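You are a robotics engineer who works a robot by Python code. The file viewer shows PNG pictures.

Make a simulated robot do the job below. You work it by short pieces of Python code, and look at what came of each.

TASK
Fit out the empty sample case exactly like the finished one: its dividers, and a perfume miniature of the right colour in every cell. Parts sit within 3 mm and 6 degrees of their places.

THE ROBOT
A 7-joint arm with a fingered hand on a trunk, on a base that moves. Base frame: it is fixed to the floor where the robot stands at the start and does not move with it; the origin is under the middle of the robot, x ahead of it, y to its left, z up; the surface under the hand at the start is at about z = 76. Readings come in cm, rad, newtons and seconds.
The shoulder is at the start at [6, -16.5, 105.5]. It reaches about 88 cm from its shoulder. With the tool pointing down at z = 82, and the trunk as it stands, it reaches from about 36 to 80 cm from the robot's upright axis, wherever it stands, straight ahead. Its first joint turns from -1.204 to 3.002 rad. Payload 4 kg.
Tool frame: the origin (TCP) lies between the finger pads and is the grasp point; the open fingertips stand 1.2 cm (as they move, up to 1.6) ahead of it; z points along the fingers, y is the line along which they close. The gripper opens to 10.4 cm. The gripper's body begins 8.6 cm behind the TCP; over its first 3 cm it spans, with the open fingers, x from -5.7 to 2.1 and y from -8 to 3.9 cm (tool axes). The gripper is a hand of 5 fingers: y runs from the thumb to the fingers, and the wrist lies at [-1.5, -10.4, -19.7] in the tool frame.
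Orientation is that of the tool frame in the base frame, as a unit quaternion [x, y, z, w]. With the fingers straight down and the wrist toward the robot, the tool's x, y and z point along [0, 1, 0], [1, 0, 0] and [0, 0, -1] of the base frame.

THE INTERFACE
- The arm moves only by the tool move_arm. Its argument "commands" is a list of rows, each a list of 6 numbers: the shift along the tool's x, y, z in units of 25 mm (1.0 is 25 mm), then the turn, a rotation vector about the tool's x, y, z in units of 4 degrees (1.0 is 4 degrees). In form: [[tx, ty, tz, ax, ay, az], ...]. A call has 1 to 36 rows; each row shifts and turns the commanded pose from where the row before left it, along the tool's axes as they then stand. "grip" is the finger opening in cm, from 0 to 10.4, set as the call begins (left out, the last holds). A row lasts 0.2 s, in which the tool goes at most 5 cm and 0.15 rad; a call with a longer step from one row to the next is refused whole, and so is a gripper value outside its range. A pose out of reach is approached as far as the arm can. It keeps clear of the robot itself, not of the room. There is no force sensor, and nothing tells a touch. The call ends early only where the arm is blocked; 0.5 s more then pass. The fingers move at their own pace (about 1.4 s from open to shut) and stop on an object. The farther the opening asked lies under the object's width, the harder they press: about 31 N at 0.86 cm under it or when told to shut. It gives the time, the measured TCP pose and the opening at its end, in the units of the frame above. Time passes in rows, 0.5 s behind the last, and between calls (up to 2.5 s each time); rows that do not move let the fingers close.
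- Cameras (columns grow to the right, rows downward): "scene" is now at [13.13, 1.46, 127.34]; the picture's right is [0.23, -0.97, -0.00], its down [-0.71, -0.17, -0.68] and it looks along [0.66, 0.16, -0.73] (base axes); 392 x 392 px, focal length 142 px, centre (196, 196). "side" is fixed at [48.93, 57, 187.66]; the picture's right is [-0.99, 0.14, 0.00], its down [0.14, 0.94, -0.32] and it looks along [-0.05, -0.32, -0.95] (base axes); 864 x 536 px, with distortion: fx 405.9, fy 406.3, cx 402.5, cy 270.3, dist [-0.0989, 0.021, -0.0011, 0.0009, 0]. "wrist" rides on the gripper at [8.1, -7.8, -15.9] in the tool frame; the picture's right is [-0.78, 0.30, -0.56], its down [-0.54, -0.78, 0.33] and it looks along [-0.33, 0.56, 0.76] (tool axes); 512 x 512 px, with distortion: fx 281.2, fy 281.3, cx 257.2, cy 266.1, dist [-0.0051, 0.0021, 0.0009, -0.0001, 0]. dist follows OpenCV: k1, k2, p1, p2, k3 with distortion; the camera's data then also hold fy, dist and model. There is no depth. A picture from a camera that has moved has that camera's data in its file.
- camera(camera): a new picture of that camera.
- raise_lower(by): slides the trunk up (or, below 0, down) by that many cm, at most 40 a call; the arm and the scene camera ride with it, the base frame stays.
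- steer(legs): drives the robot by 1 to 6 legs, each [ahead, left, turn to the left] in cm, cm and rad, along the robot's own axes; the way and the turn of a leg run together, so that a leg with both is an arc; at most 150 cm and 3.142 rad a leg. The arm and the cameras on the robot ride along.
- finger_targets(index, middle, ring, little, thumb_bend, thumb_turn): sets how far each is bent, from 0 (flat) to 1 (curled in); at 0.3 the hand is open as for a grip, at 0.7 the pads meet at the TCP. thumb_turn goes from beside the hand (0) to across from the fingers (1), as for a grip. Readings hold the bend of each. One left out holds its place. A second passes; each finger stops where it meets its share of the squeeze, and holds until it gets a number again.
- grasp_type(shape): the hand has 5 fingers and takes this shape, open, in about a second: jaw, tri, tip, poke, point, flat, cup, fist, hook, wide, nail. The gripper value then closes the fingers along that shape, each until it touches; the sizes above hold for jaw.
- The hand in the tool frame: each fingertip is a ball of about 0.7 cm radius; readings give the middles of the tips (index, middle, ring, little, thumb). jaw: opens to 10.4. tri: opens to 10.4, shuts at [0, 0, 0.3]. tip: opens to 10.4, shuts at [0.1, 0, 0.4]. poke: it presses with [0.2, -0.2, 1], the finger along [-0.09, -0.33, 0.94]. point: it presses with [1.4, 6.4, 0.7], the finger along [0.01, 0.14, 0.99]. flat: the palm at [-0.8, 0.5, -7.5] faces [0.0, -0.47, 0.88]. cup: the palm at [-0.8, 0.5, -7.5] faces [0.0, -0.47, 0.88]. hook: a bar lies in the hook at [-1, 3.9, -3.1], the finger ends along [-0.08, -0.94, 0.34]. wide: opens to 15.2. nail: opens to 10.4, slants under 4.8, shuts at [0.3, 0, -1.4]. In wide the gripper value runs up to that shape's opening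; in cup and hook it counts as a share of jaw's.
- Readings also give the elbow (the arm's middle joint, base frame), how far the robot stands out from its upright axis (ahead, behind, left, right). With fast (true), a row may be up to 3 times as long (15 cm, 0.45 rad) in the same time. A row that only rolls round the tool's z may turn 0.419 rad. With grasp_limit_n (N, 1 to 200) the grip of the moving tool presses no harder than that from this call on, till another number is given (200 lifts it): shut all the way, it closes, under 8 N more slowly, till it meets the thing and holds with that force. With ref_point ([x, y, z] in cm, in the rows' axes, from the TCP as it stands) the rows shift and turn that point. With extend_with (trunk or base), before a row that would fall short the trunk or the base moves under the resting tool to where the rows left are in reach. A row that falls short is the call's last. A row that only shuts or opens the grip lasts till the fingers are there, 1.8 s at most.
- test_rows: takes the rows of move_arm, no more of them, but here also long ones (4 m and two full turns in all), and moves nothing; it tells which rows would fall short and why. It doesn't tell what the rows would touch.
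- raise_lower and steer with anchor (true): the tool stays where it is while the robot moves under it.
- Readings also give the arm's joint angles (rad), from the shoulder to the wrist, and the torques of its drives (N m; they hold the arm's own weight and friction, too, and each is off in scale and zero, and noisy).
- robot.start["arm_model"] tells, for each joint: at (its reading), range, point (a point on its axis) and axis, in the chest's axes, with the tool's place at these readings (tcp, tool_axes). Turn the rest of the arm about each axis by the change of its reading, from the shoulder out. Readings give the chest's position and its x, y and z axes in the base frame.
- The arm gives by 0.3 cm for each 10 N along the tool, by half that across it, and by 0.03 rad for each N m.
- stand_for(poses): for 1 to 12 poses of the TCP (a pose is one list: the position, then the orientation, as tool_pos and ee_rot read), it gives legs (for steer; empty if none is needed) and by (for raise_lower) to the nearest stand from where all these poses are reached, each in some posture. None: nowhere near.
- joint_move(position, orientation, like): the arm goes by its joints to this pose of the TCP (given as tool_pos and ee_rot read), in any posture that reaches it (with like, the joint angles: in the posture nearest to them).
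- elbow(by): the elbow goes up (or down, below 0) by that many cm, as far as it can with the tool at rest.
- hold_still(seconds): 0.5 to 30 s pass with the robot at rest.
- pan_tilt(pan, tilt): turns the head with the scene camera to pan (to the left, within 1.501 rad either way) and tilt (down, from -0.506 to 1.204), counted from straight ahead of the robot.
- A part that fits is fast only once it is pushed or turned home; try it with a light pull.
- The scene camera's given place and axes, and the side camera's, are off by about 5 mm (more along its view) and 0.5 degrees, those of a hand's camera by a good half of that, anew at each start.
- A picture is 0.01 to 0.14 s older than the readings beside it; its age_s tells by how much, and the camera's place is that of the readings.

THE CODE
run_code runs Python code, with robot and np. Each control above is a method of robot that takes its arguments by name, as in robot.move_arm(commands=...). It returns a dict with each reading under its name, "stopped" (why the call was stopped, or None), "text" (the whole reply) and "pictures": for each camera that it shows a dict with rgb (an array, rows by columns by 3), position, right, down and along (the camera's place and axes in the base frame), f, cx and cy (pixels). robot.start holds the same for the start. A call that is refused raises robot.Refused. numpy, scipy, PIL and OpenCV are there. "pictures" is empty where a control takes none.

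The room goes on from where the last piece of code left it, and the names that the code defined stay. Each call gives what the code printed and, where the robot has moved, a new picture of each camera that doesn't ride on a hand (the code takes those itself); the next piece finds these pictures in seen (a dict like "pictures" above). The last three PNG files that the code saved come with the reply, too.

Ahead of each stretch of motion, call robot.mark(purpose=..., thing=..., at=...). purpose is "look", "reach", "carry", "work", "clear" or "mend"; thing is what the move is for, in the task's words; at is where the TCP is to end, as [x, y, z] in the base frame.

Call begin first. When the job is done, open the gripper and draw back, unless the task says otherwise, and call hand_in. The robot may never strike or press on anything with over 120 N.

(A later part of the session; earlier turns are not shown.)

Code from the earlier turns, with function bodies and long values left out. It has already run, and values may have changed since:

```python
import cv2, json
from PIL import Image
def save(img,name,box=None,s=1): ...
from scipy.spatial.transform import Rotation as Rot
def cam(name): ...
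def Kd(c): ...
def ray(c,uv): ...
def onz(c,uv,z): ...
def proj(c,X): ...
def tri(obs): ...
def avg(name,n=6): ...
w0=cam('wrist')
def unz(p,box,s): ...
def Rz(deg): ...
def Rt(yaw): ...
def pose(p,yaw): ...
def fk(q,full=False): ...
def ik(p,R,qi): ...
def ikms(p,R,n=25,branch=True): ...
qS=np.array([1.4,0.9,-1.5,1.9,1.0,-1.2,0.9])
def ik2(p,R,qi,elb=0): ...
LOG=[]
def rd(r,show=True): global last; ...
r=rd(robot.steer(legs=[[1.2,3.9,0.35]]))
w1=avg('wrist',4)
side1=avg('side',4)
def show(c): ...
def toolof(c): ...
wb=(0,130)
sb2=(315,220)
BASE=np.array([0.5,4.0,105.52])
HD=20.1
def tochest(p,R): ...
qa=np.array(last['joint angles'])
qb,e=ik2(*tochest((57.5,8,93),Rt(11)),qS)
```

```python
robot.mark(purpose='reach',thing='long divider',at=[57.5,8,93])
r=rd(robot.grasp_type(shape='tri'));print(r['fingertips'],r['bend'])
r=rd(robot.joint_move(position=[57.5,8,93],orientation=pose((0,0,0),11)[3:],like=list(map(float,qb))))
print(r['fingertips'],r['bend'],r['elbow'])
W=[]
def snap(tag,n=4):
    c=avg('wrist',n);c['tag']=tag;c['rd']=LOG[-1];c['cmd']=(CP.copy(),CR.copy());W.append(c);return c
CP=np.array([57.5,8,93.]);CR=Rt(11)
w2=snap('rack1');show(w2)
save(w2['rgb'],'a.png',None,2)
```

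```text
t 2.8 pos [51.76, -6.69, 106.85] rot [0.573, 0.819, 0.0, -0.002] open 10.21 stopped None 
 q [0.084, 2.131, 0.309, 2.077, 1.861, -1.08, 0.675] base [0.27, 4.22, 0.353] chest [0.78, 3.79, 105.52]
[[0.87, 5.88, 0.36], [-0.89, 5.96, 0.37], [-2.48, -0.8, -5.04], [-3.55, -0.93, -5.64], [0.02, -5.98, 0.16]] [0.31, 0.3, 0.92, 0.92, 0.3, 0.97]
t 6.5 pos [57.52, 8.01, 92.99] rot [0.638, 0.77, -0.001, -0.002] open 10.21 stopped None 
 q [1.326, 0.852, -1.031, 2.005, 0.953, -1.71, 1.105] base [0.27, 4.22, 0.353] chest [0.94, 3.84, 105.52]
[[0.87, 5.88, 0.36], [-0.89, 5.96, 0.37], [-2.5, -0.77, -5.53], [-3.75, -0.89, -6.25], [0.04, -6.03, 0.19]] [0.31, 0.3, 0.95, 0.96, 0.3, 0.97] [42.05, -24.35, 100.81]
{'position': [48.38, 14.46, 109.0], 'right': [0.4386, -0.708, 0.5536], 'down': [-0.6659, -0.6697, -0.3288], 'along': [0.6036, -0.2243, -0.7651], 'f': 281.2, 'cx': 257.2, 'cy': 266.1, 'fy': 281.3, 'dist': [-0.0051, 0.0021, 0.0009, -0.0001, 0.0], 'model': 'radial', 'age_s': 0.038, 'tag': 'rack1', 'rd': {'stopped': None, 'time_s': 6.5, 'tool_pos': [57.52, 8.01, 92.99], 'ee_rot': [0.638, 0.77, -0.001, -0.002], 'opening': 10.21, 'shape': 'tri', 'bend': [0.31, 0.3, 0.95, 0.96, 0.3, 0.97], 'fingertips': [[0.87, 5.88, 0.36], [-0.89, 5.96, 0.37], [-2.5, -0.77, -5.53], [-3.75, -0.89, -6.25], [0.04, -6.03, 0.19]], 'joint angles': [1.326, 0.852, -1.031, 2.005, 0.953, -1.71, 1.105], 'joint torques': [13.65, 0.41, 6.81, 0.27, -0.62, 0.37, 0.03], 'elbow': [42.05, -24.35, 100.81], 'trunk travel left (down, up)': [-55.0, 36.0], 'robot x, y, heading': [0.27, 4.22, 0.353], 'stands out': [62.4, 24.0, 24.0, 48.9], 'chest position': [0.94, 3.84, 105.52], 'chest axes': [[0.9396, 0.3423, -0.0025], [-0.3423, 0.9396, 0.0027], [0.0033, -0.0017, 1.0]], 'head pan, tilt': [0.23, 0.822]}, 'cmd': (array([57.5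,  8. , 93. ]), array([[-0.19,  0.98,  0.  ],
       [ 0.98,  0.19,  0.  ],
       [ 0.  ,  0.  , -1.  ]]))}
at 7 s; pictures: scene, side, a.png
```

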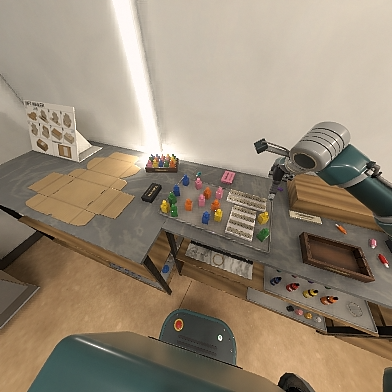

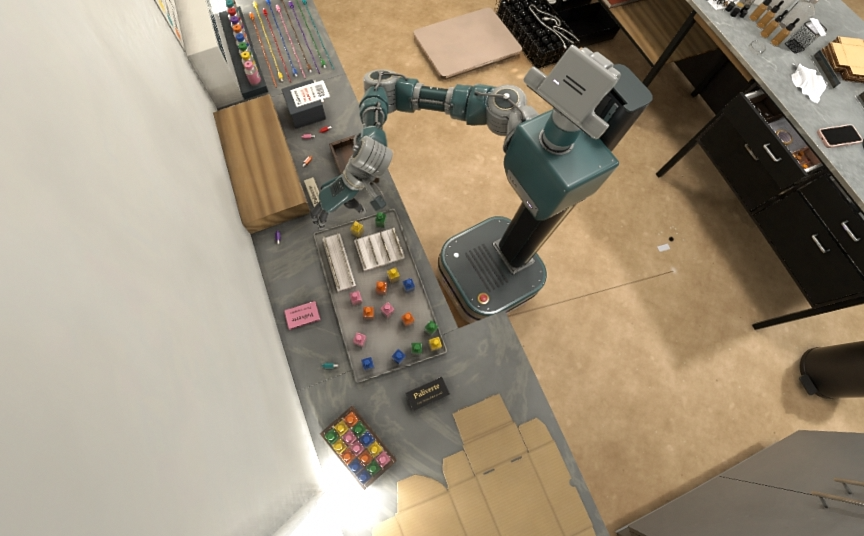

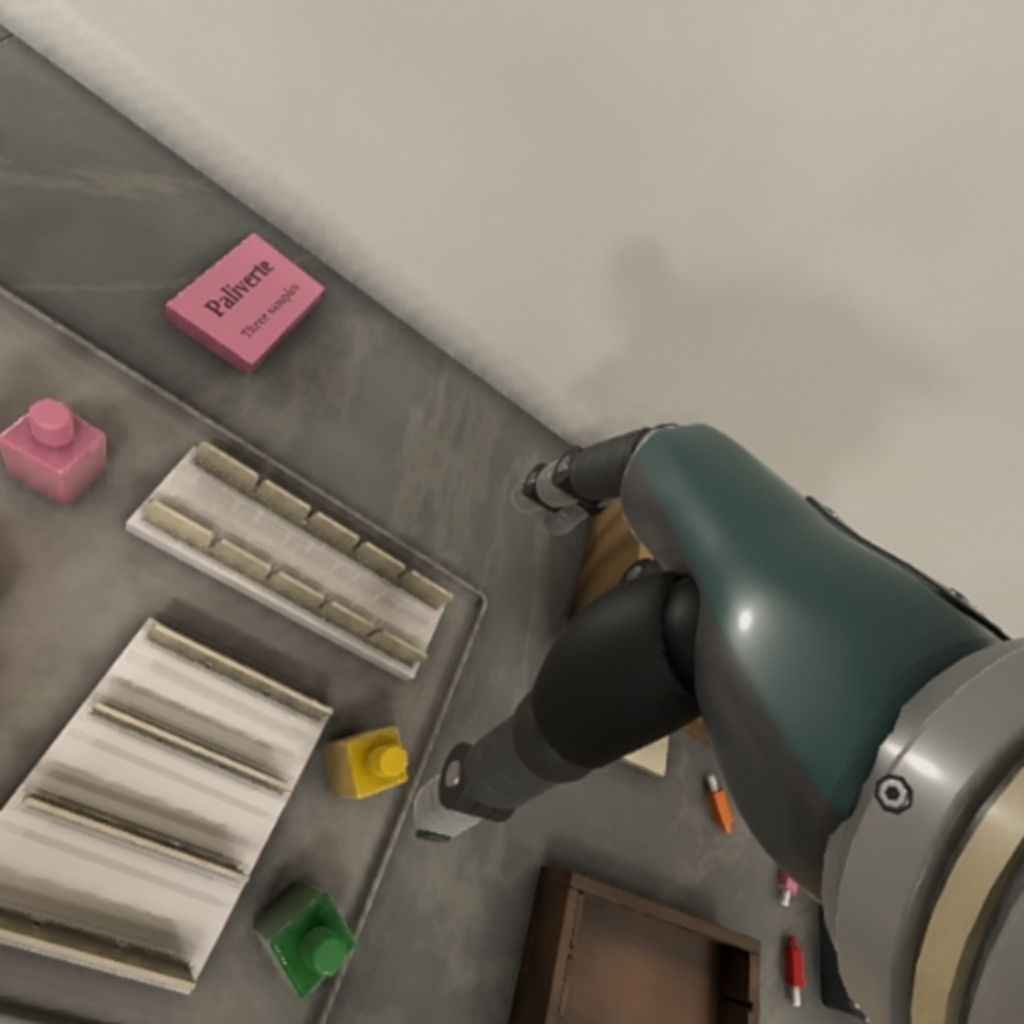

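```python
def show(c): print({a:(np.round(b,4).tolist() if isinstance(b,np.ndarray) else b) for a,b in c.items() if a in('position','right','down','along')})
save(w2['rgb'],'a.png',(55,210,235,350),7)
save(w2['rgb'],'b.png',(0,300,190,510),6)
save(w2['rgb'],'c.png',(0,190,70,260),12)
```

```text
at 7 s; pictures: a.png, b.png, c.png
```

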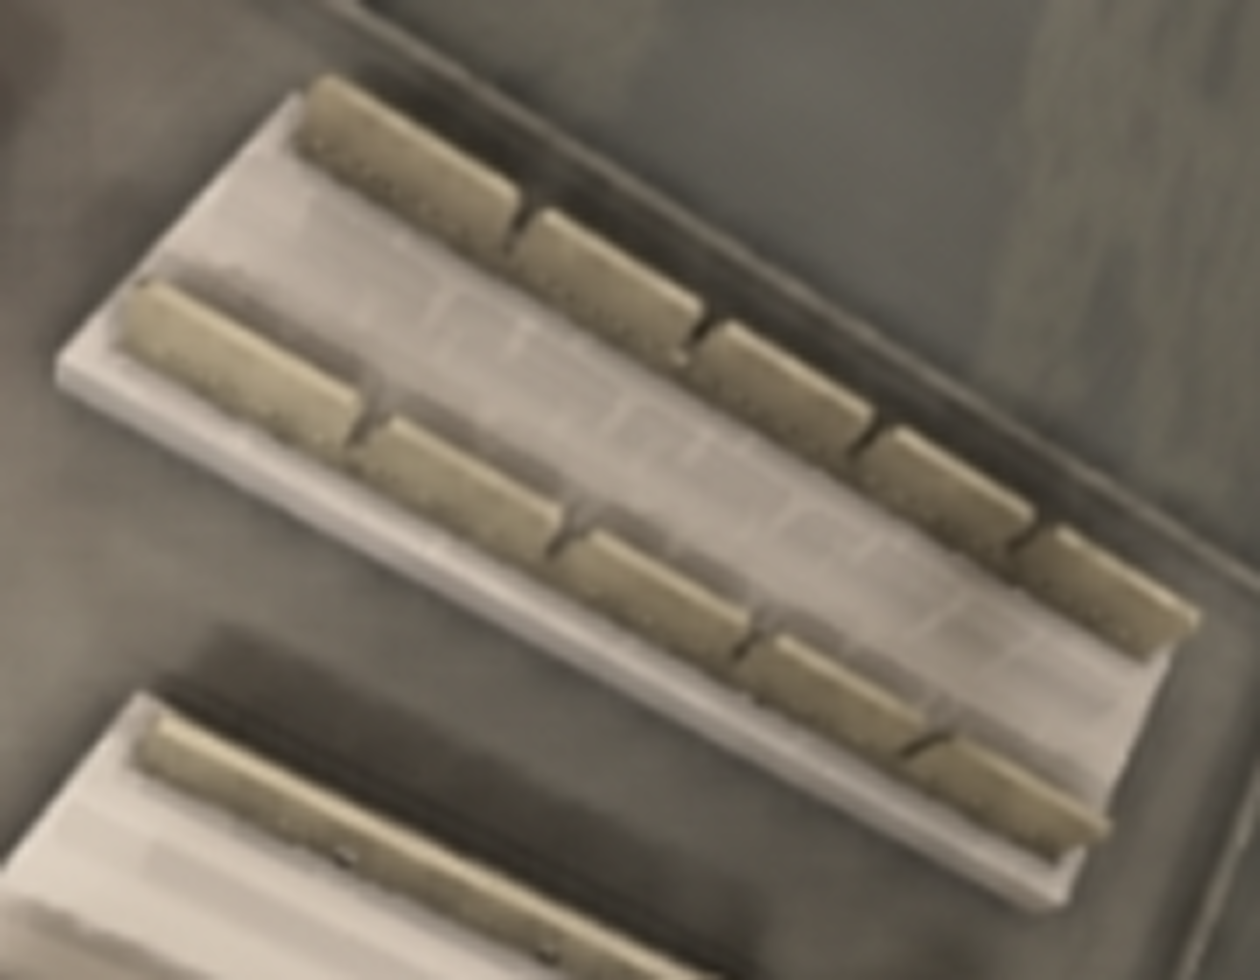

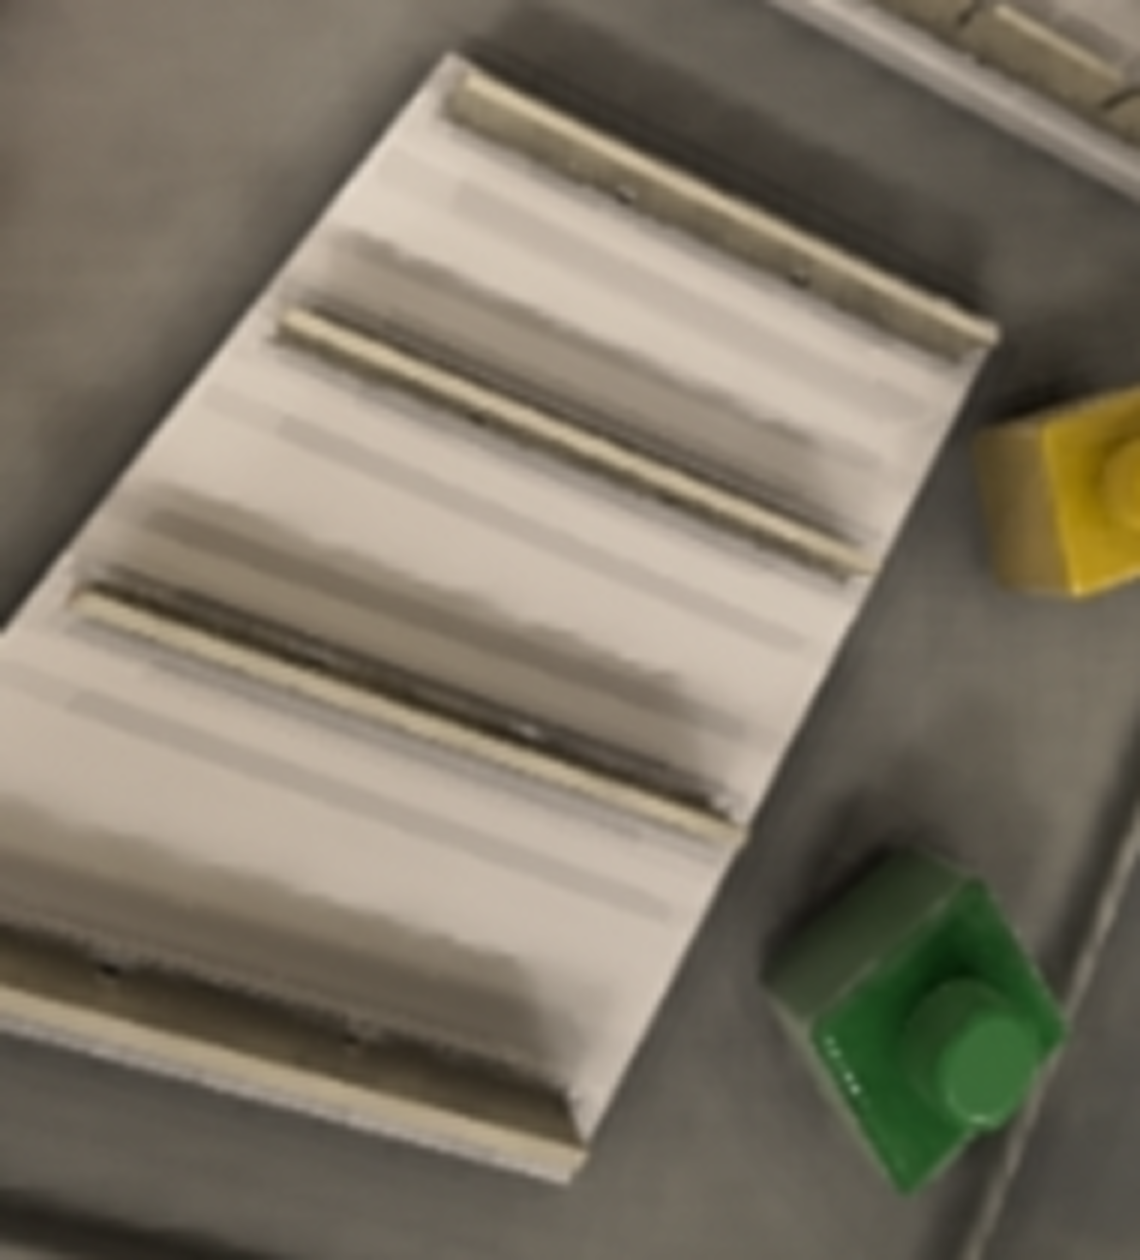

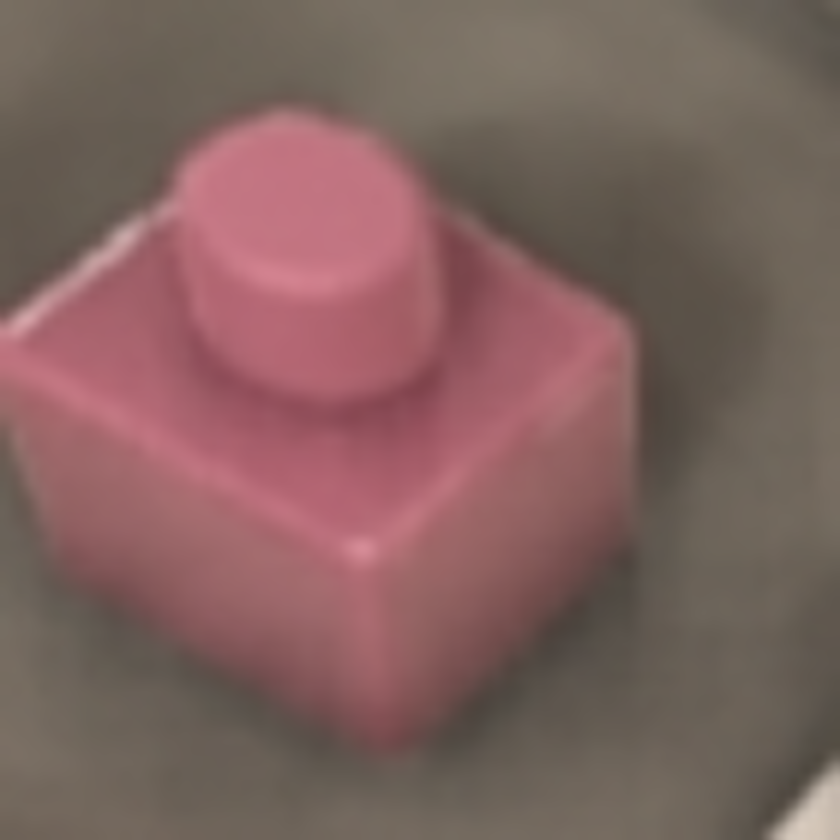

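```python
A=lambda p:unz(p,(55,210),7);Bq=lambda p:unz(p,(0,300),6);Cq=lambda p:unz(p,(0,190),12);W1=lambda p:unz(p,(0,130),6)
pts=[('LfL',(297,286),A((155,283))),('LbL',(437,210),A((326,77))),('LfR',(828,738),A((1108,826))),('LbR',(932,632),A((1198,620))),
('Lf n1',(412,382),A((378,411))),('Lf n2',(521,470),A((579,523))),('Lf n3',(625,560),A((765,630))),('Lf n4',(729,645),A((940,732))),
('rackL FL top',(250,343),A((57,358))),('rackL FR top',(808,790),A((1068,903))),('rackL FL bot',(250,360),A((60,382))),
('S4L',(243,503),Bq((468,78))),('S4R',(578,765),Bq((997,335))),('S3L',(92,602),Bq((283,316))),('S3R',(455,875),Bq((870,565))),('S2R',(312,1000),Bq((745,838))),('S1R',(150,1133),Bq((585,1155))),
('P cap',(118,65),Cq((298,200))),('P top near',(122,190),Cq((362,550))),('P bot near',(140,283),Cq((392,757))),('P top right',(231,148),Cq((632,325))),('P top left',(24,108),Cq((0,340))),
('G cap',(425,1130),Bq((988,1070))),('G c1',(470,1068),Bq((977,878))),('G c2',(505,1185),Bq((1066,1030))),('G c3',(367,1240),Bq((905,1193))),('G c4',(322,1108),Bq((812,1025)))]
for k,a,b in pts: print(k,*tri([(w1,W1(a)),(w2,b)]))
```

```text
LfL [57.69 21.53 80.14] [array([ 0.9, -0.3]), array([-1.2,  0.7])]
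LbL [61.75 22.43 79.75] [array([ 0.4, -0.2]), array([-0.4,  0.3])]
LfR [60.63  6.19 79.38] [array([ 1.1, -0.8]), array([-1.2,  1.3])]
LbR [64.48  7.01 79.87] [array([ 0.2, -0.1]), array([-0.2,  0.1])]
Lf n1 [58.22 18.42 80.16] [array([ 0.9, -0.3]), array([-1.1,  0.7])]
Lf n2 [58.8  15.45 80.17] [array([ 0.8, -0.4]), array([-0.9,  0.7])]
Lf n3 [59.38 12.45 79.95] [array([ 0.8, -0.5]), array([-1. ,  0.9])]
Lf n4 [59.96  9.39 79.86] [array([ 0.6, -0.4]), array([-0.7,  0.6])]
rackL FL top [57.07 22.33 76.91] [array([ 0.8, -0.2]), array([-1. ,  0.5])]
rackL FR top [59.85  5.6  77.86] [array([ 0.8, -0.5]), array([-0.9,  0.9])]
rackL FL bot [56.94 22.15 76.49] [array([ 0.8, -0.2]), array([-1.1,  0.5])]
S4L [53.58 17.42 79.84] [array([ 0.9, -0.2]), array([-1.2,  0.6])]
S4R [55.24  8.72 79.7 ] [array([ 0.8, -0.3]), array([-0.9,  0.7])]
S3L [49.97 16.8  79.65] [array([ 0.4, -0. ]), array([-0.6,  0.2])]
S3R [51.64  8.08 79.3 ] [array([ 0.3, -0.1]), array([-0.3,  0.2])]
S2R [47.94  7.3  79.51] [array([ 0.9, -0.3]), array([-1.1,  0.8])]
S1R [44.32  6.68 79.69] [array([ 1.2, -0.3]), array([-1.5,  1.2])]
P cap [57.   26.04 82.66] [array([ 0.8, -0.1]), array([-1.2,  0.5])]
P top near [56.09 24.81 80.29] [array([ 1.1, -0.2]), array([-1.5,  0.6])]
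P bot near [55.97 24.55 77.02] [array([ 0.3, -0. ]), array([-0.4,  0.1])]
P top right [58.66 25.12 80.22] [array([ 0.8, -0.2]), array([-1. ,  0.5])]
P top left [55.77 27.38 80.05] [array([ 1.1, -0.1]), array([-1.7,  0.5])]
G cap [47.37  3.39 82.17] [array([ 0.5, -0.2]), array([-0.6,  0.5])]
G c1 [49.08  4.19 80.11] [array([ 0.4, -0.2]), array([-0.5,  0.4])]
G c2 [48.11  1.73 79.99] [array([ 0.9, -0.4]), array([-1.,  1.])]
G c3 [45.65  2.52 79.66] [array([ 0.7, -0.2]), array([-0.8,  0.8])]
G c4 [46.64  5.18 80.19] [array([ 1. , -0.3]), array([-1.1,  1. ])]
at 7 s; pictures: none, as the robot has not moved
```

```python
src=r'''
from scipy.ndimage import map_coordinates, gaussian_filter
from scipy.optimize import least_squares
KW,DW=Kd(w2)
def rv(v): return Rot.from_rotvec(v).as_matrix()
def campose(c):
    R=np.array([c['right'],c['down'],c['along']]).T
    u,s,vt=np.linalg.svd(R)
    return np.array(c['position'],float),u@vt
def pc2px(Xc):
    x=Xc[:,0]/Xc[:,2];y=Xc[:,1]/Xc[:,2];r2=x*x+y*y
    k1,k2,p1,p2,_=DW;f=1+k1*r2+k2*r2*r2
    xd=x*f+2*p1*x*y+p2*(r2+2*x*x);yd=y*f+p1*(r2+2*y*y)+2*p2*x*y
    return np.c_[KW[0,0]*xd+KW[0,2],KW[1,1]*yd+KW[1,2]]
def prj(cp,X): return pc2px((np.atleast_2d(X)-cp[0])@cp[1])
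def wray(cp,uv):
    p=cv2.undistortPoints(np.array(uv,float).reshape(-1,1,2),KW,DW).reshape(-1,2)
    D=np.c_[p,np.ones(len(p))]@cp[1].T
    return D/np.linalg.norm(D,axis=1,keepdims=True)
def wonz(cp,uv,z):
    D=wray(cp,uv);return cp[0]+D*((z-cp[0][2])/D[:,2])[:,None]
# a part: dict(R,t,E (n,2,3 local edges),B (m,2,3 local lo/hi boxes))
def boxedges(lo,hi,which='tvb'):
    x0,y0,z0=lo;x1,y1,z1=hi;c=[(x0,y0),(x1,y0),(x1,y1),(x0,y1)];E=[]
    for i in range(4):
        a,b=c[i],c[(i+1)%4]
        if 't' in which:E.append([(*a,z1),(*b,z1)])
        if 'b' in which:E.append([(*a,z0),(*b,z0)])
        if 'v' in which:E.append([(*a,z0),(*a,z1)])
    return E
def plate(poly,t):
    # polygon in (u,z); thickness along y
    E=[];n=len(poly)
    for i in range(n):
        a,b=poly[i],poly[(i+1)%n]
        for s in(-1,1):E.append([(a[0],s*t/2,a[1]),(b[0],s*t/2,b[1])])
        E.append([(a[0],-t/2,a[1]),(a[0],t/2,a[1])])
    return E
def part(R,t,E,B,name=''):
    return dict(R=np.array(R),t=np.array(t,float),E=np.array(E,float).reshape(-1,2,3),B=np.array(B,float).reshape(-1,2,3),name=name)
def wedges(parts): return np.concatenate([p['E']@p['R'].T+p['t'] for p in parts])
def visible(o,X,parts,eps=0.012):
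    vis=np.ones(len(X),bool)
    for p in parts:
        ol=(o-p['t'])@p['R'];Xl=(X-p['t'])@p['R'];D=Xl-ol
        D=np.where(np.abs(D)<1e-9,1e-9,D)
        for lo,hi in p['B']:
            a=(lo+eps-ol)/D;b=(hi-eps-ol)/D
            tn=np.minimum(a,b).max(1);tf=np.maximum(a,b).min(1)
            vis&=~((tn<tf)&(tn<1)&(tf>0))
    return vis
def samples(cp,parts,mask=None,step=2.0,endpad=1.5):
    E=wedges(parts);I=[];S=[]
    za=(E[:,0]-cp[0])@cp[1][:,2];zb=(E[:,1]-cp[0])@cp[1][:,2]
    a=prj(cp,E[:,0]);b=prj(cp,E[:,1]);L=np.linalg.norm(b-a,axis=1)
    for i in range(len(E)):
        if L[i]<2*endpad+0.5 or min(za[i],zb[i])<3 or L[i]>1500:continue
        n=max(1,int((L[i]-2*endpad)/step));s=(endpad+(np.arange(n)+.5)*(L[i]-2*endpad)/n)/L[i]
        I+=[i]*n;S+=list(s)
    I=np.array(I,int);S=np.array(S)
    if len(I)==0: return I,S,np.zeros((0,2)),np.zeros((0,2))
    X=E[I,0]+(E[I,1]-E[I,0])*S[:,None];uv=prj(cp,X)
    ok=visible(cp[0],X,parts)&(uv>4).all(1)&(uv<507).all(1)
    if mask is not None:
        ii=np.clip(uv.round().astype(int),0,511);ok&=~mask[ii[:,1],ii[:,0]]
    d=(b-a)[I];d/=np.linalg.norm(d,axis=1,keepdims=True)
    return I[ok],S[ok],uv[ok],d[ok]
def measure(c,uv,d,rng=2.0,thr=2.5):
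    if 'f32' not in c: c['f32']=np.sqrt(c['rgb'].astype(np.float32)*128)
    im=c['f32'];n=np.c_[-d[:,1],d[:,0]]
    o=np.arange(-rng-1,rng+1.01,0.25);tt=np.array([-1,0,1.])
    P=uv[:,None,None,:]+o[None,:,None,None]*n[:,None,None,:]+tt[None,None,:,None]*d[:,None,None,:]
    P=P.astype(np.float32).reshape(len(uv),-1,2)
    pr=cv2.remap(im,P[...,0],P[...,1],cv2.INTER_CUBIC).reshape(len(uv),len(o),3,3).mean(2)
    g=np.linalg.norm(pr[:,4:]-pr[:,:-4],axis=2)/np.sqrt(3);oo=o[2:-2]
    pk=np.zeros_like(g,bool);pk[:,1:-1]=(g[:,1:-1]>g[:,:-2])&(g[:,1:-1]>=g[:,2:])
    sc=np.where(pk,g*np.exp(-0.5*(oo/(0.7*rng))**2),0);j=np.clip(sc.argmax(1),1,len(oo)-2);r=np.arange(len(uv))
    y0,y1,y2=g[r,j-1],g[r,j],g[r,j+1]
    off=oo[j]+0.25*0.5*(y0-y2)/np.minimum(y0-2*y1+y2,-1e-6)
    ok=(sc.max(1)>0)&(y1>thr)
    return uv+off[:,None]*n,n,np.minimum(y1/10,1),ok
def fit(P,free,views,build,camf,pri={},rngs=(3,2,1.5,1.2),verbose=True,extra=None,sig=0.35):
    # P: dict of arrays; free: names or (name,indices); pri: name->(mean,sigma)
    fr=[(f,list(range(len(P[f])))) if isinstance(f,str) else f for f in free]
    def setx(x):
        k=0
        for n,ix in fr:P[n][ix]=x[k:k+len(ix)];k+=len(ix)
    for rg in rngs:
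        ms=[]
        for c in views:
            cp=camf(P,c);ps=build(P,c);I,S,uv,d=samples(cp,ps,c.get('mask'))
            if len(I)==0:ms.append(None);continue
            m,n,w,ok=measure(c,uv,d,rg);ms.append((I[ok],S[ok],m[ok],n[ok],w[ok]))
        def f(x,split=False):
            setx(x);out=[]
            for c,m in zip(views,ms):
                if m is None:continue
                I,S,mm,n,w=m;E=wedges(build(P,c));X=E[I,0]+(E[I,1]-E[I,0])*S[:,None]
                e=((prj(camf(P,c),X)-mm)*n).sum(1)
                if split: out.append((c.get('tag'),len(e),round(float(np.median(np.abs(e))),2)));continue
                out.append(0.5*w*np.sign(e)*np.sqrt(np.log1p((e/sig)**2)))
            if split:return out
            for n_,(mu,sg) in pri.items():out.append((P[n_]-mu)/sg)
            if extra:out.append(extra(P))
            return np.concatenate(out)
        x0=np.concatenate([P[n][ix] for n,ix in fr])
        r=least_squares(f,x0,method='lm' if len(f(x0))>len(x0) else 'trf',diff_step=None,max_nfev=12*(len(x0)+1),x_scale='jac');setx(r.x)
    sd=np.sqrt(np.abs(np.diag(np.linalg.pinv(r.jac.T@r.jac))));k=0
    if verbose:
        print(f(r.x,True))
        for n,ix in fr:
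            print(' ',n,np.round(P[n],3).tolist(),'+-',np.round(sd[k:k+len(ix)],3).tolist());k+=len(ix)
    return P
def overlay(c,cp,parts,name,box=None,s=6,pts=None,gam=1.0):
    I,S,uv,d=samples(cp,parts,c.get('mask'),step=1.0,endpad=0.3)
    if box is None:
        lo=np.maximum(uv.min(0)-12,0).astype(int);hi=np.minimum(uv.max(0)+12,512).astype(int);box=(lo[0],lo[1],hi[0],hi[1])
        s=max(2,int(1250/max(hi-lo)))
    im=c['rgb'][box[1]:box[3],box[0]:box[2]]
    if gam!=1: im=(255*(im/255.)**gam).astype(np.uint8)
    im=cv2.resize(im,None,fx=s,fy=s,interpolation=cv2.INTER_CUBIC).copy()
    for p in uv:
        q=(p-box[:2]+0.5)*s-0.5;cv2.circle(im,(int(round(q[0])),int(round(q[1]))),1 if s>4 else 0,(0,255,255),-1)
    if pts is not None:
        for p in pts:
            q=(p-box[:2]+0.5)*s-0.5;cv2.circle(im,(int(round(q[0])),int(round(q[1]))),3,(255,0,0),-1)
    if name: Image.fromarray(im).save(name)
    return im
def frame(v):
    # v: x,y,z,yaw(deg)[,roll about u, pitch about n (deg)]; local x along the part, yaw 0 -> base +y, local y -> base -x
    R=Rz(v[3]+90)
    if len(v)>4:R=R@rv(np.radians([v[4],v[5],0]))
    return R,np.array(v[:3])
def longdiv(P,R,t):
    L,th,H,nw,nd=P['LD'];p=P['pitch'][0]
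    ns=[(i-1.5)*p for i in range(4)];poly=[(-L/2,-H),(-L/2,0)];xs=[-L/2]
    for n in ns:poly+=[(n-nw/2,0),(n-nw/2,-nd),(n+nw/2,-nd),(n+nw/2,0)];xs+=[n-nw/2,n+nw/2]
    poly+=[(L/2,0),(L/2,-H)];xs+=[L/2]
    B=[[(-L/2,-th/2,-H),(L/2,th/2,-nd)]]+[[(xs[2*i],-th/2,-H),(xs[2*i+1],th/2,0)] for i in range(5)]
    return part(R,t,plate(poly,th),B,'L')
def shortdiv(P,R,t):
    L,th,H,nw,nd=P['SD'];p=P['pitch'][1]
    poly=[(-L/2,0),(-L/2,-H)];xs=[-L/2]
    for n in(-p/2,p/2):poly+=[(n-nw/2,-H),(n-nw/2,-H+nd),(n+nw/2,-H+nd),(n+nw/2,-H)];xs+=[n-nw/2,n+nw/2]
    poly+=[(L/2,-H),(L/2,0)];xs+=[L/2]
    B=[[(-L/2,-th/2,-H+nd),(L/2,th/2,0)]]+[[(xs[2*i],-th/2,-H),(xs[2*i+1],th/2,0)] for i in range(3)]
    return part(R,t,plate(poly,th),B,'S')
def block(v,d,which='tv'):
    R,t=frame(v);lo=(-d[0]/2,-d[1]/2,-d[2]);hi=(d[0]/2,d[1]/2,0)
    return part(R,t,boxedges(lo,hi,which),[[lo,hi]],'block')
'''
open('lib.py','w').write(src);exec(src)
def polymask(polys,s=2):
    m=np.zeros((512,512),np.uint8)
    for p in polys: cv2.fillPoly(m,[np.round(np.array(p)/s).astype(np.int32)],1)
    return cv2.dilate(m,np.ones((7,7),np.uint8))>0
MOPEN=polymask([[(510,490),(570,445),(660,420),(720,425),(1024,640),(1024,1024),(870,1024),(820,900),(740,810),(695,725),(590,780),(520,812),(450,845),(412,835),(415,790),(450,745),(520,705),(560,620),(640,560),(590,560),(545,535)]])
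for c,t in((w0,'w0'),(w1,'w1'),(w2,'w2')): c['mask']=MOPEN;c['tag']=t
P={'LD':np.array([15.7,.25,3.0,.4,1.5]),'SD':np.array([8.95,.25,3.0,.4,1.5]),'pitch':np.array([3.1,3.1]),
 'Lf':np.array([59.12,13.9,79.8,10.7]),'Lb':np.array([63.12,14.72,79.8,10.7]),
 'S4':np.array([54.42,13.1,79.7,10.7]),'S3':np.array([50.8,12.42,79.7,10.7]),'S2':np.array([47.15,11.73,79.7,10.7]),'S1':np.array([43.5,11.05,79.7,10.7]),
 'RL':np.array([61.1,14.3,77.6,10.7]),'RLd':np.array([16.8,5.3,1.3]),'RS':np.array([48.95,12.07,77.6,10.7]),'RSd':np.array([10.0,12.2,1.3])}
def camrep(P,c):
    o,R=campose(c)
    v=P.get('c_'+c['tag'],np.zeros(6))
    return o+v[:3],rv(v[3:]/100)@R
def racks(P,c):
    return [longdiv(P,*frame(P[k])) for k in('Lf','Lb')]+[shortdiv(P,*frame(P[k])) for k in('S1','S2','S3','S4')]+[block(P['RL'],P['RLd']),block(P['RS'],P['RSd'])]
overlay(w2,camrep(P,w2),racks(P,w2),'a.png');overlay(w1,camrep(P,w1),racks(P,w1),'b.png');
```

```text
at 7 s; pictures: a.png, b.png
```

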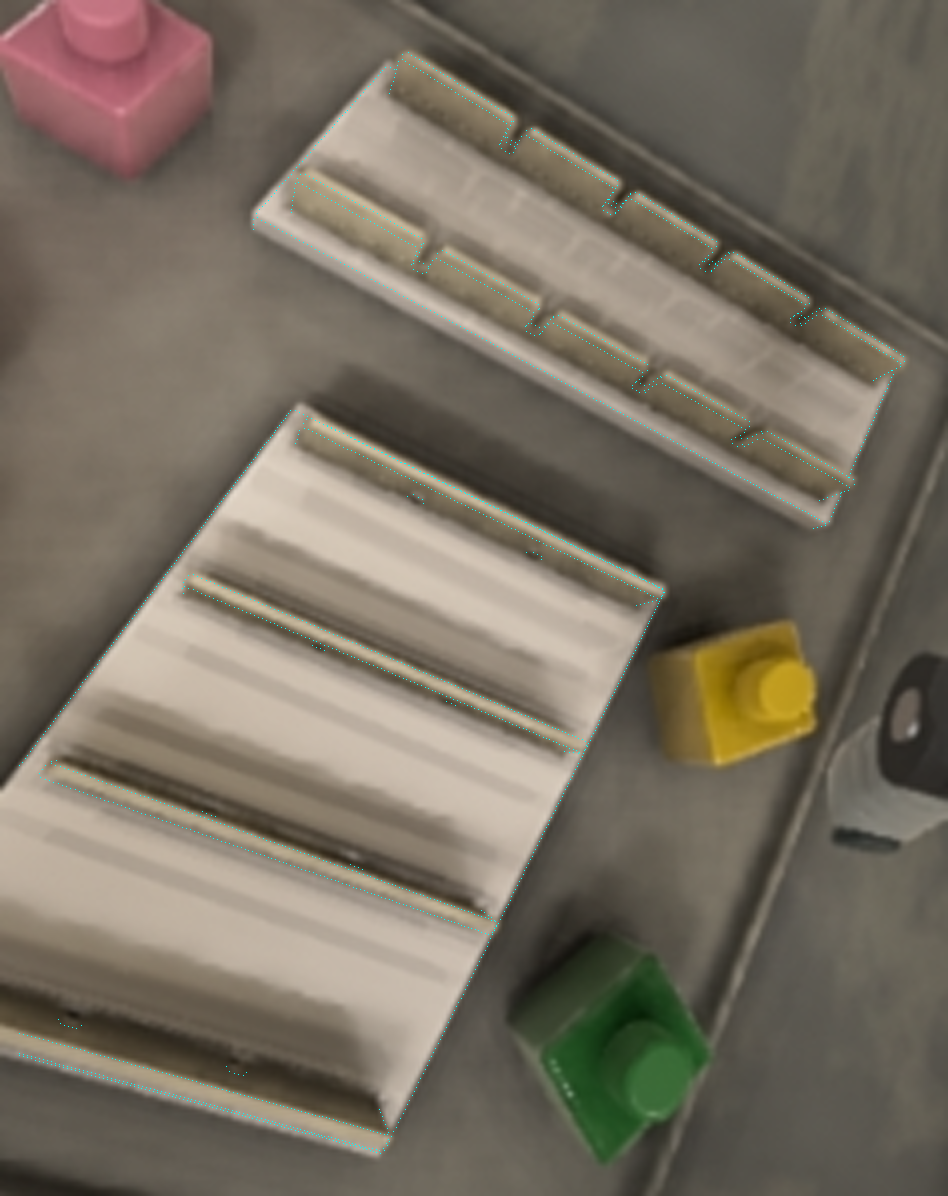

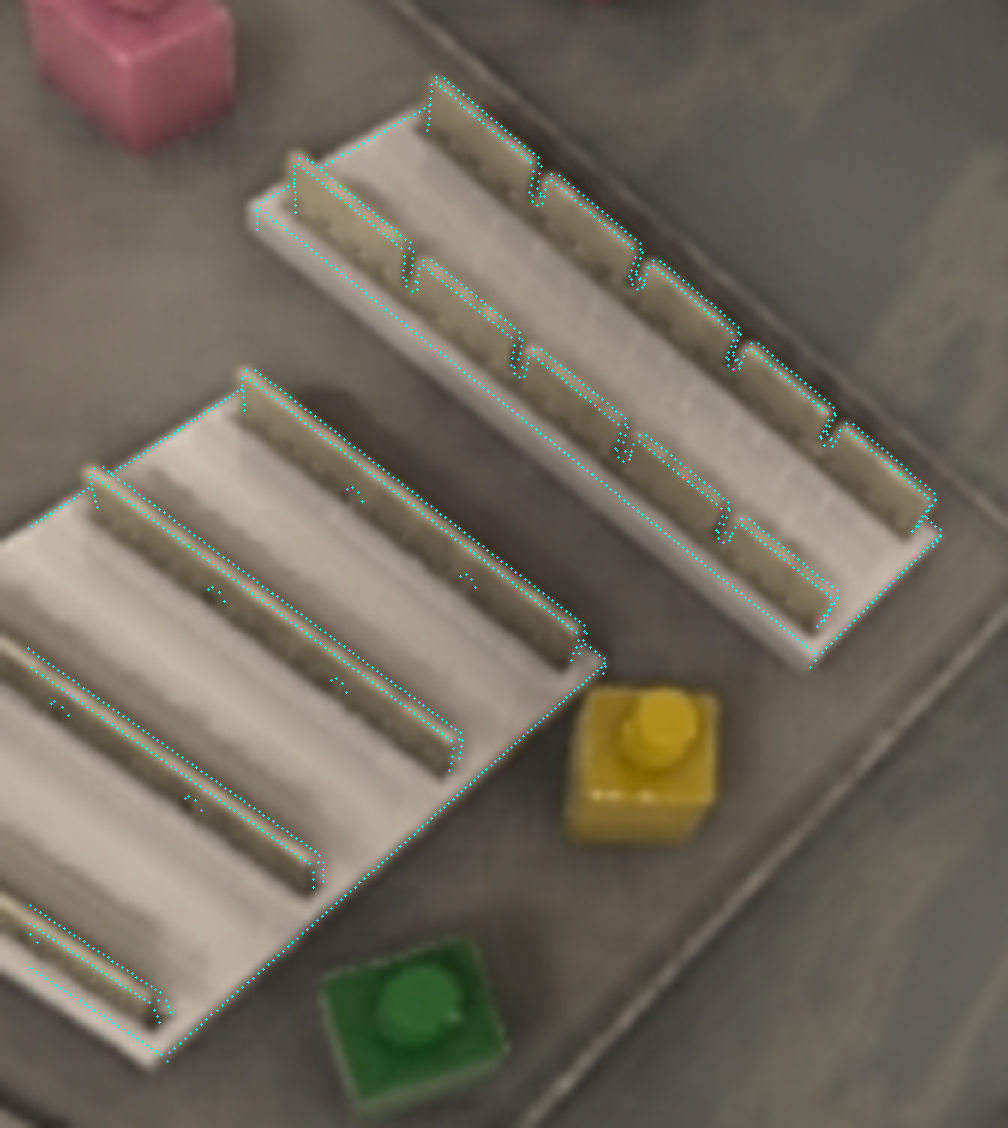

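```python
P['c_w1']=np.zeros(6);P['c_w2']=np.zeros(6)
cs=np.array([.1,.1,.1,.3,.3,.3])
def samez(P): return np.array([P[k][2]-P['Lf'][2] for k in('Lb','S1','S2','S3','S4')]+[P['RL'][2]-P['RS'][2]])/0.02
fit(P,['c_w1','c_w2','Lf','Lb','S1','S2','S3','S4','RL','RS',('RLd',[0,1]),('RSd',[0,1]),('LD',[0,1,3]),('SD',[0,1]),('pitch',[0])],[w1,w2],racks,camrep,pri={'c_w1':(0,cs),'c_w2':(0,cs)},extra=samez,rngs=(2.5,2,1.5))
src2=r'''
from scipy.spatial.transform import Slerp
def plan(pts,R1=None,vmax=3.6,rspan=(0,1),blend=0.0,n=None):
    """pts: way points after the present one; smooth speed profile; corners rounded by blend (cm)"""
    Q=np.array([CP]+[np.array(p,float) for p in pts])
    seg=np.linalg.norm(np.diff(Q,axis=0),axis=1);path=[Q[0]]
    for i in range(1,len(Q)-1):
        b=blend[i-1] if hasattr(blend,'__len__') else blend
        ba=min(b,seg[i-1]*(0.5 if i>1 else 1));bb=min(b,seg[i]*(0.5 if i<len(Q)-2 else 1))
        a=Q[i]+(Q[i-1]-Q[i])/max(seg[i-1],1e-9)*ba;c=Q[i]+(Q[i+1]-Q[i])/max(seg[i],1e-9)*bb
        for s in np.linspace(0,1,9):path.append((1-s)**2*a+2*s*(1-s)*Q[i]+s*s*c)
    path.append(Q[-1]);path=np.array(path)
    d=np.r_[0,np.cumsum(np.linalg.norm(np.diff(path,axis=0),axis=1)+1e-9)];L=d[-1]
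    R1=CR if R1 is None else R1
    w=Rot.from_matrix(CR.T@R1).as_rotvec()
    N=n or 1
    while True:
        t=np.arange(1,N+1)/N;a=0.3
        s=np.where(t<a,t*t/(2*a*(1-a)),np.where(t>1-a,1-(1-t)**2/(2*a*(1-a)),(t-a/2)/(1-a)))
        u=np.clip((s-rspan[0])/(rspan[1]-rspan[0]),0,1)
        ds=np.diff(np.r_[0,s]).max()*L;du=np.diff(np.r_[0,u]).max()*np.linalg.norm(w)
        if ds<=vmax and du<=0.14:break
        N+=1
    return [(np.array([np.interp(si*L,d,path[:,k]) for k in range(3)]),CR@rv(w*ui)) for si,ui in zip(s,u)]
def torows(poses):
    p,R=CP,CR;rows=[]
    for p1,R1 in poses:
        rows.append([float(x) for x in np.r_[R.T@(p1-p)/2.5,np.degrees(Rot.from_matrix(R.T@R1).as_rotvec())/4]]);p,R=p1,R1
    return rows
def run(poses,show=True,test=True,**kw):
    global CP,CR
    rows=torows(poses)
    if test and len(rows)>3:
        t=robot.test_rows(commands=rows)
        if 'short' in t['text'] and 'No row' not in t['text'] and 'no row' not in t['text']: 
            print('TEST',t['text']);raise RuntimeError('rows fall short')
    r=rd(robot.move_arm(commands=rows,**kw),False)
    CP,CR=poses[-1][0].copy(),poses[-1][1].copy()
    if show or r['stopped']: stat()
    if r['stopped']: raise RuntimeError(r['text'])
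    return r
def stat():
    r=last;R=Rot.from_quat(r['ee_rot']).as_matrix()
    print('t',r['time_s'],'cmd',CP,'dev',np.array(r['tool_pos'])-CP,'drot',np.degrees(Rot.from_matrix(R@CR.T).as_rotvec()),'open',r['opening'],'stop',r['stopped'],'q',r['joint angles'],'chest z',r['chest position'][2])
def go(pts,R1=None,vmax=3.6,rspan=(0,1),blend=0.0,n=None,**kw): return run(plan(pts,R1,vmax,rspan,blend,n),**kw)
def tips(): print('tips',last['fingertips'][0],last['fingertips'][1],last['fingertips'][4],'bend',last['bend'])
def snap(tag,n=4,mask=None):
    c=avg('wrist',n);c['tag']=tag;c['rd']=LOG[-1];c['cmd']=(CP.copy(),CR.copy());c['mask']=mask;W.append(c);return c
'''
open('lib2.py','w').write(src2);exec(src2)
ps=plan([(P['Lf'][0],P['Lf'][1],84)],Rt(P['Lf'][3]),vmax=2.5)
print(len(ps),robot.test_rows(commands=torows(ps))['text'])
```

```text
[('w1', 641, 0.13), ('w2', 1076, 0.08)]
  c_w1 [0.038, -0.005, 0.005, -0.195, -0.187, -0.103] +- [0.088, 0.093, 0.09, 0.209, 0.217, 0.214]
  c_w2 [-0.038, 0.005, -0.005, 0.057, -0.043, 0.044] +- [0.088, 0.093, 0.09, 0.257, 0.232, 0.222]
  Lf [59.271, 14.003, 79.698, 10.374] +- [0.148, 0.121, 0.263, 0.156]
  Lb [63.225, 14.718, 79.699, 10.338] +- [0.172, 0.126, 0.264, 0.167]
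  S1 [43.514, 11.104, 79.706, 10.568] +- [0.101, 0.12, 0.264, 0.204]
  S2 [47.186, 11.742, 79.695, 10.468] +- [0.101, 0.117, 0.263, 0.164]
  S3 [50.819, 12.405, 79.699, 10.433] +- [0.11, 0.127, 0.264, 0.166]
  S4 [54.476, 13.105, 79.696, 10.436] +- [0.124, 0.121, 0.264, 0.197]
  RL [61.274, 14.374, 77.172, 10.418] +- [0.168, 0.127, 0.287, 0.16]
  RS [48.954, 12.073, 77.172, 10.499] +- [0.109, 0.112, 0.286, 0.15]
  RLd [17.13, 5.462, 1.3] +- [0.126, 0.078]
  RSd [10.117, 12.53, 1.3] +- [0.072, 0.091]
  LD [16.02, 0.25, 3.0, 0.238, 1.5] +- [0.129, 0.011, 0.033]
  SD [9.03, 0.229, 3.0, 0.4, 1.5] +- [0.094, 0.006]
  pitch [3.097, 3.1] +- [0.026]
7 every row is in reach
fingertips at the last pose, as now bent (base frame): [[64.8, 15.8, 83.7], [65.2, 14.2, 83.6], [58.9, 11.4, 89.5], [59.0, 10.2, 90.2], [53.4, 12.9, 83.8]]
at 7 s; pictures: scene, side
```

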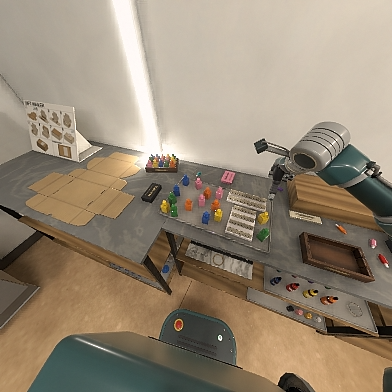

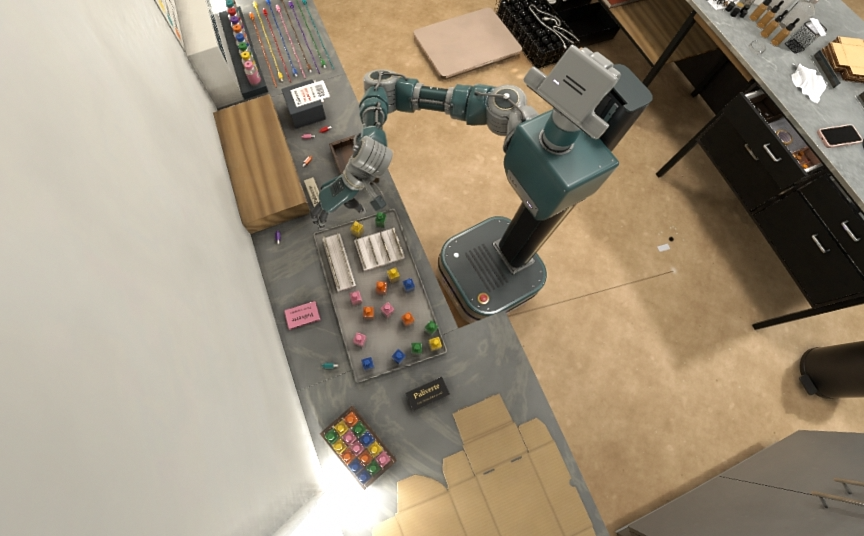

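```python
src2=src2.replace("if 'short' in t['text'] and 'No row' not in t['text'] and 'no row' not in t['text']: ","if 'every row is in reach' not in t['text']:");exec(src2)
robot.mark(purpose='reach',thing='long divider',at=[59.3,14.0,79.4])
run(ps,grip=1.6,test=False);tips()
w3=snap('w3');show(w3)
save(w3['rgb'],'a.png',None,2)
overlay(w3,camrep(P,w3),racks(P,w3),'b.png',(110,220,370,440),5);
```

```text
t 8.4 cmd [59.27 14.   84.  ] dev [-0.07  0.1  -0.2 ] drot [ 0.23  0.1  -0.07] open 1.77 stop None q [1.208, 0.702, -1.164, 1.876, 0.742, -1.576, 1.185] chest z 105.61
tips [0.86, 1.44, 0.38] [-0.9, 1.57, 0.34] [0.02, -1.66, 0.24] bend [0.64, 0.64, 0.95, 0.96, 0.62, 1.0]
{'position': [50.09, 20.52, 99.93], 'right': [0.4318, -0.7126, 0.5531], 'down': [-0.6706, -0.6636, -0.3316], 'along': [0.6033, -0.2277, -0.7643]}
at 8 s; pictures: scene, side, a.png, b.png
```

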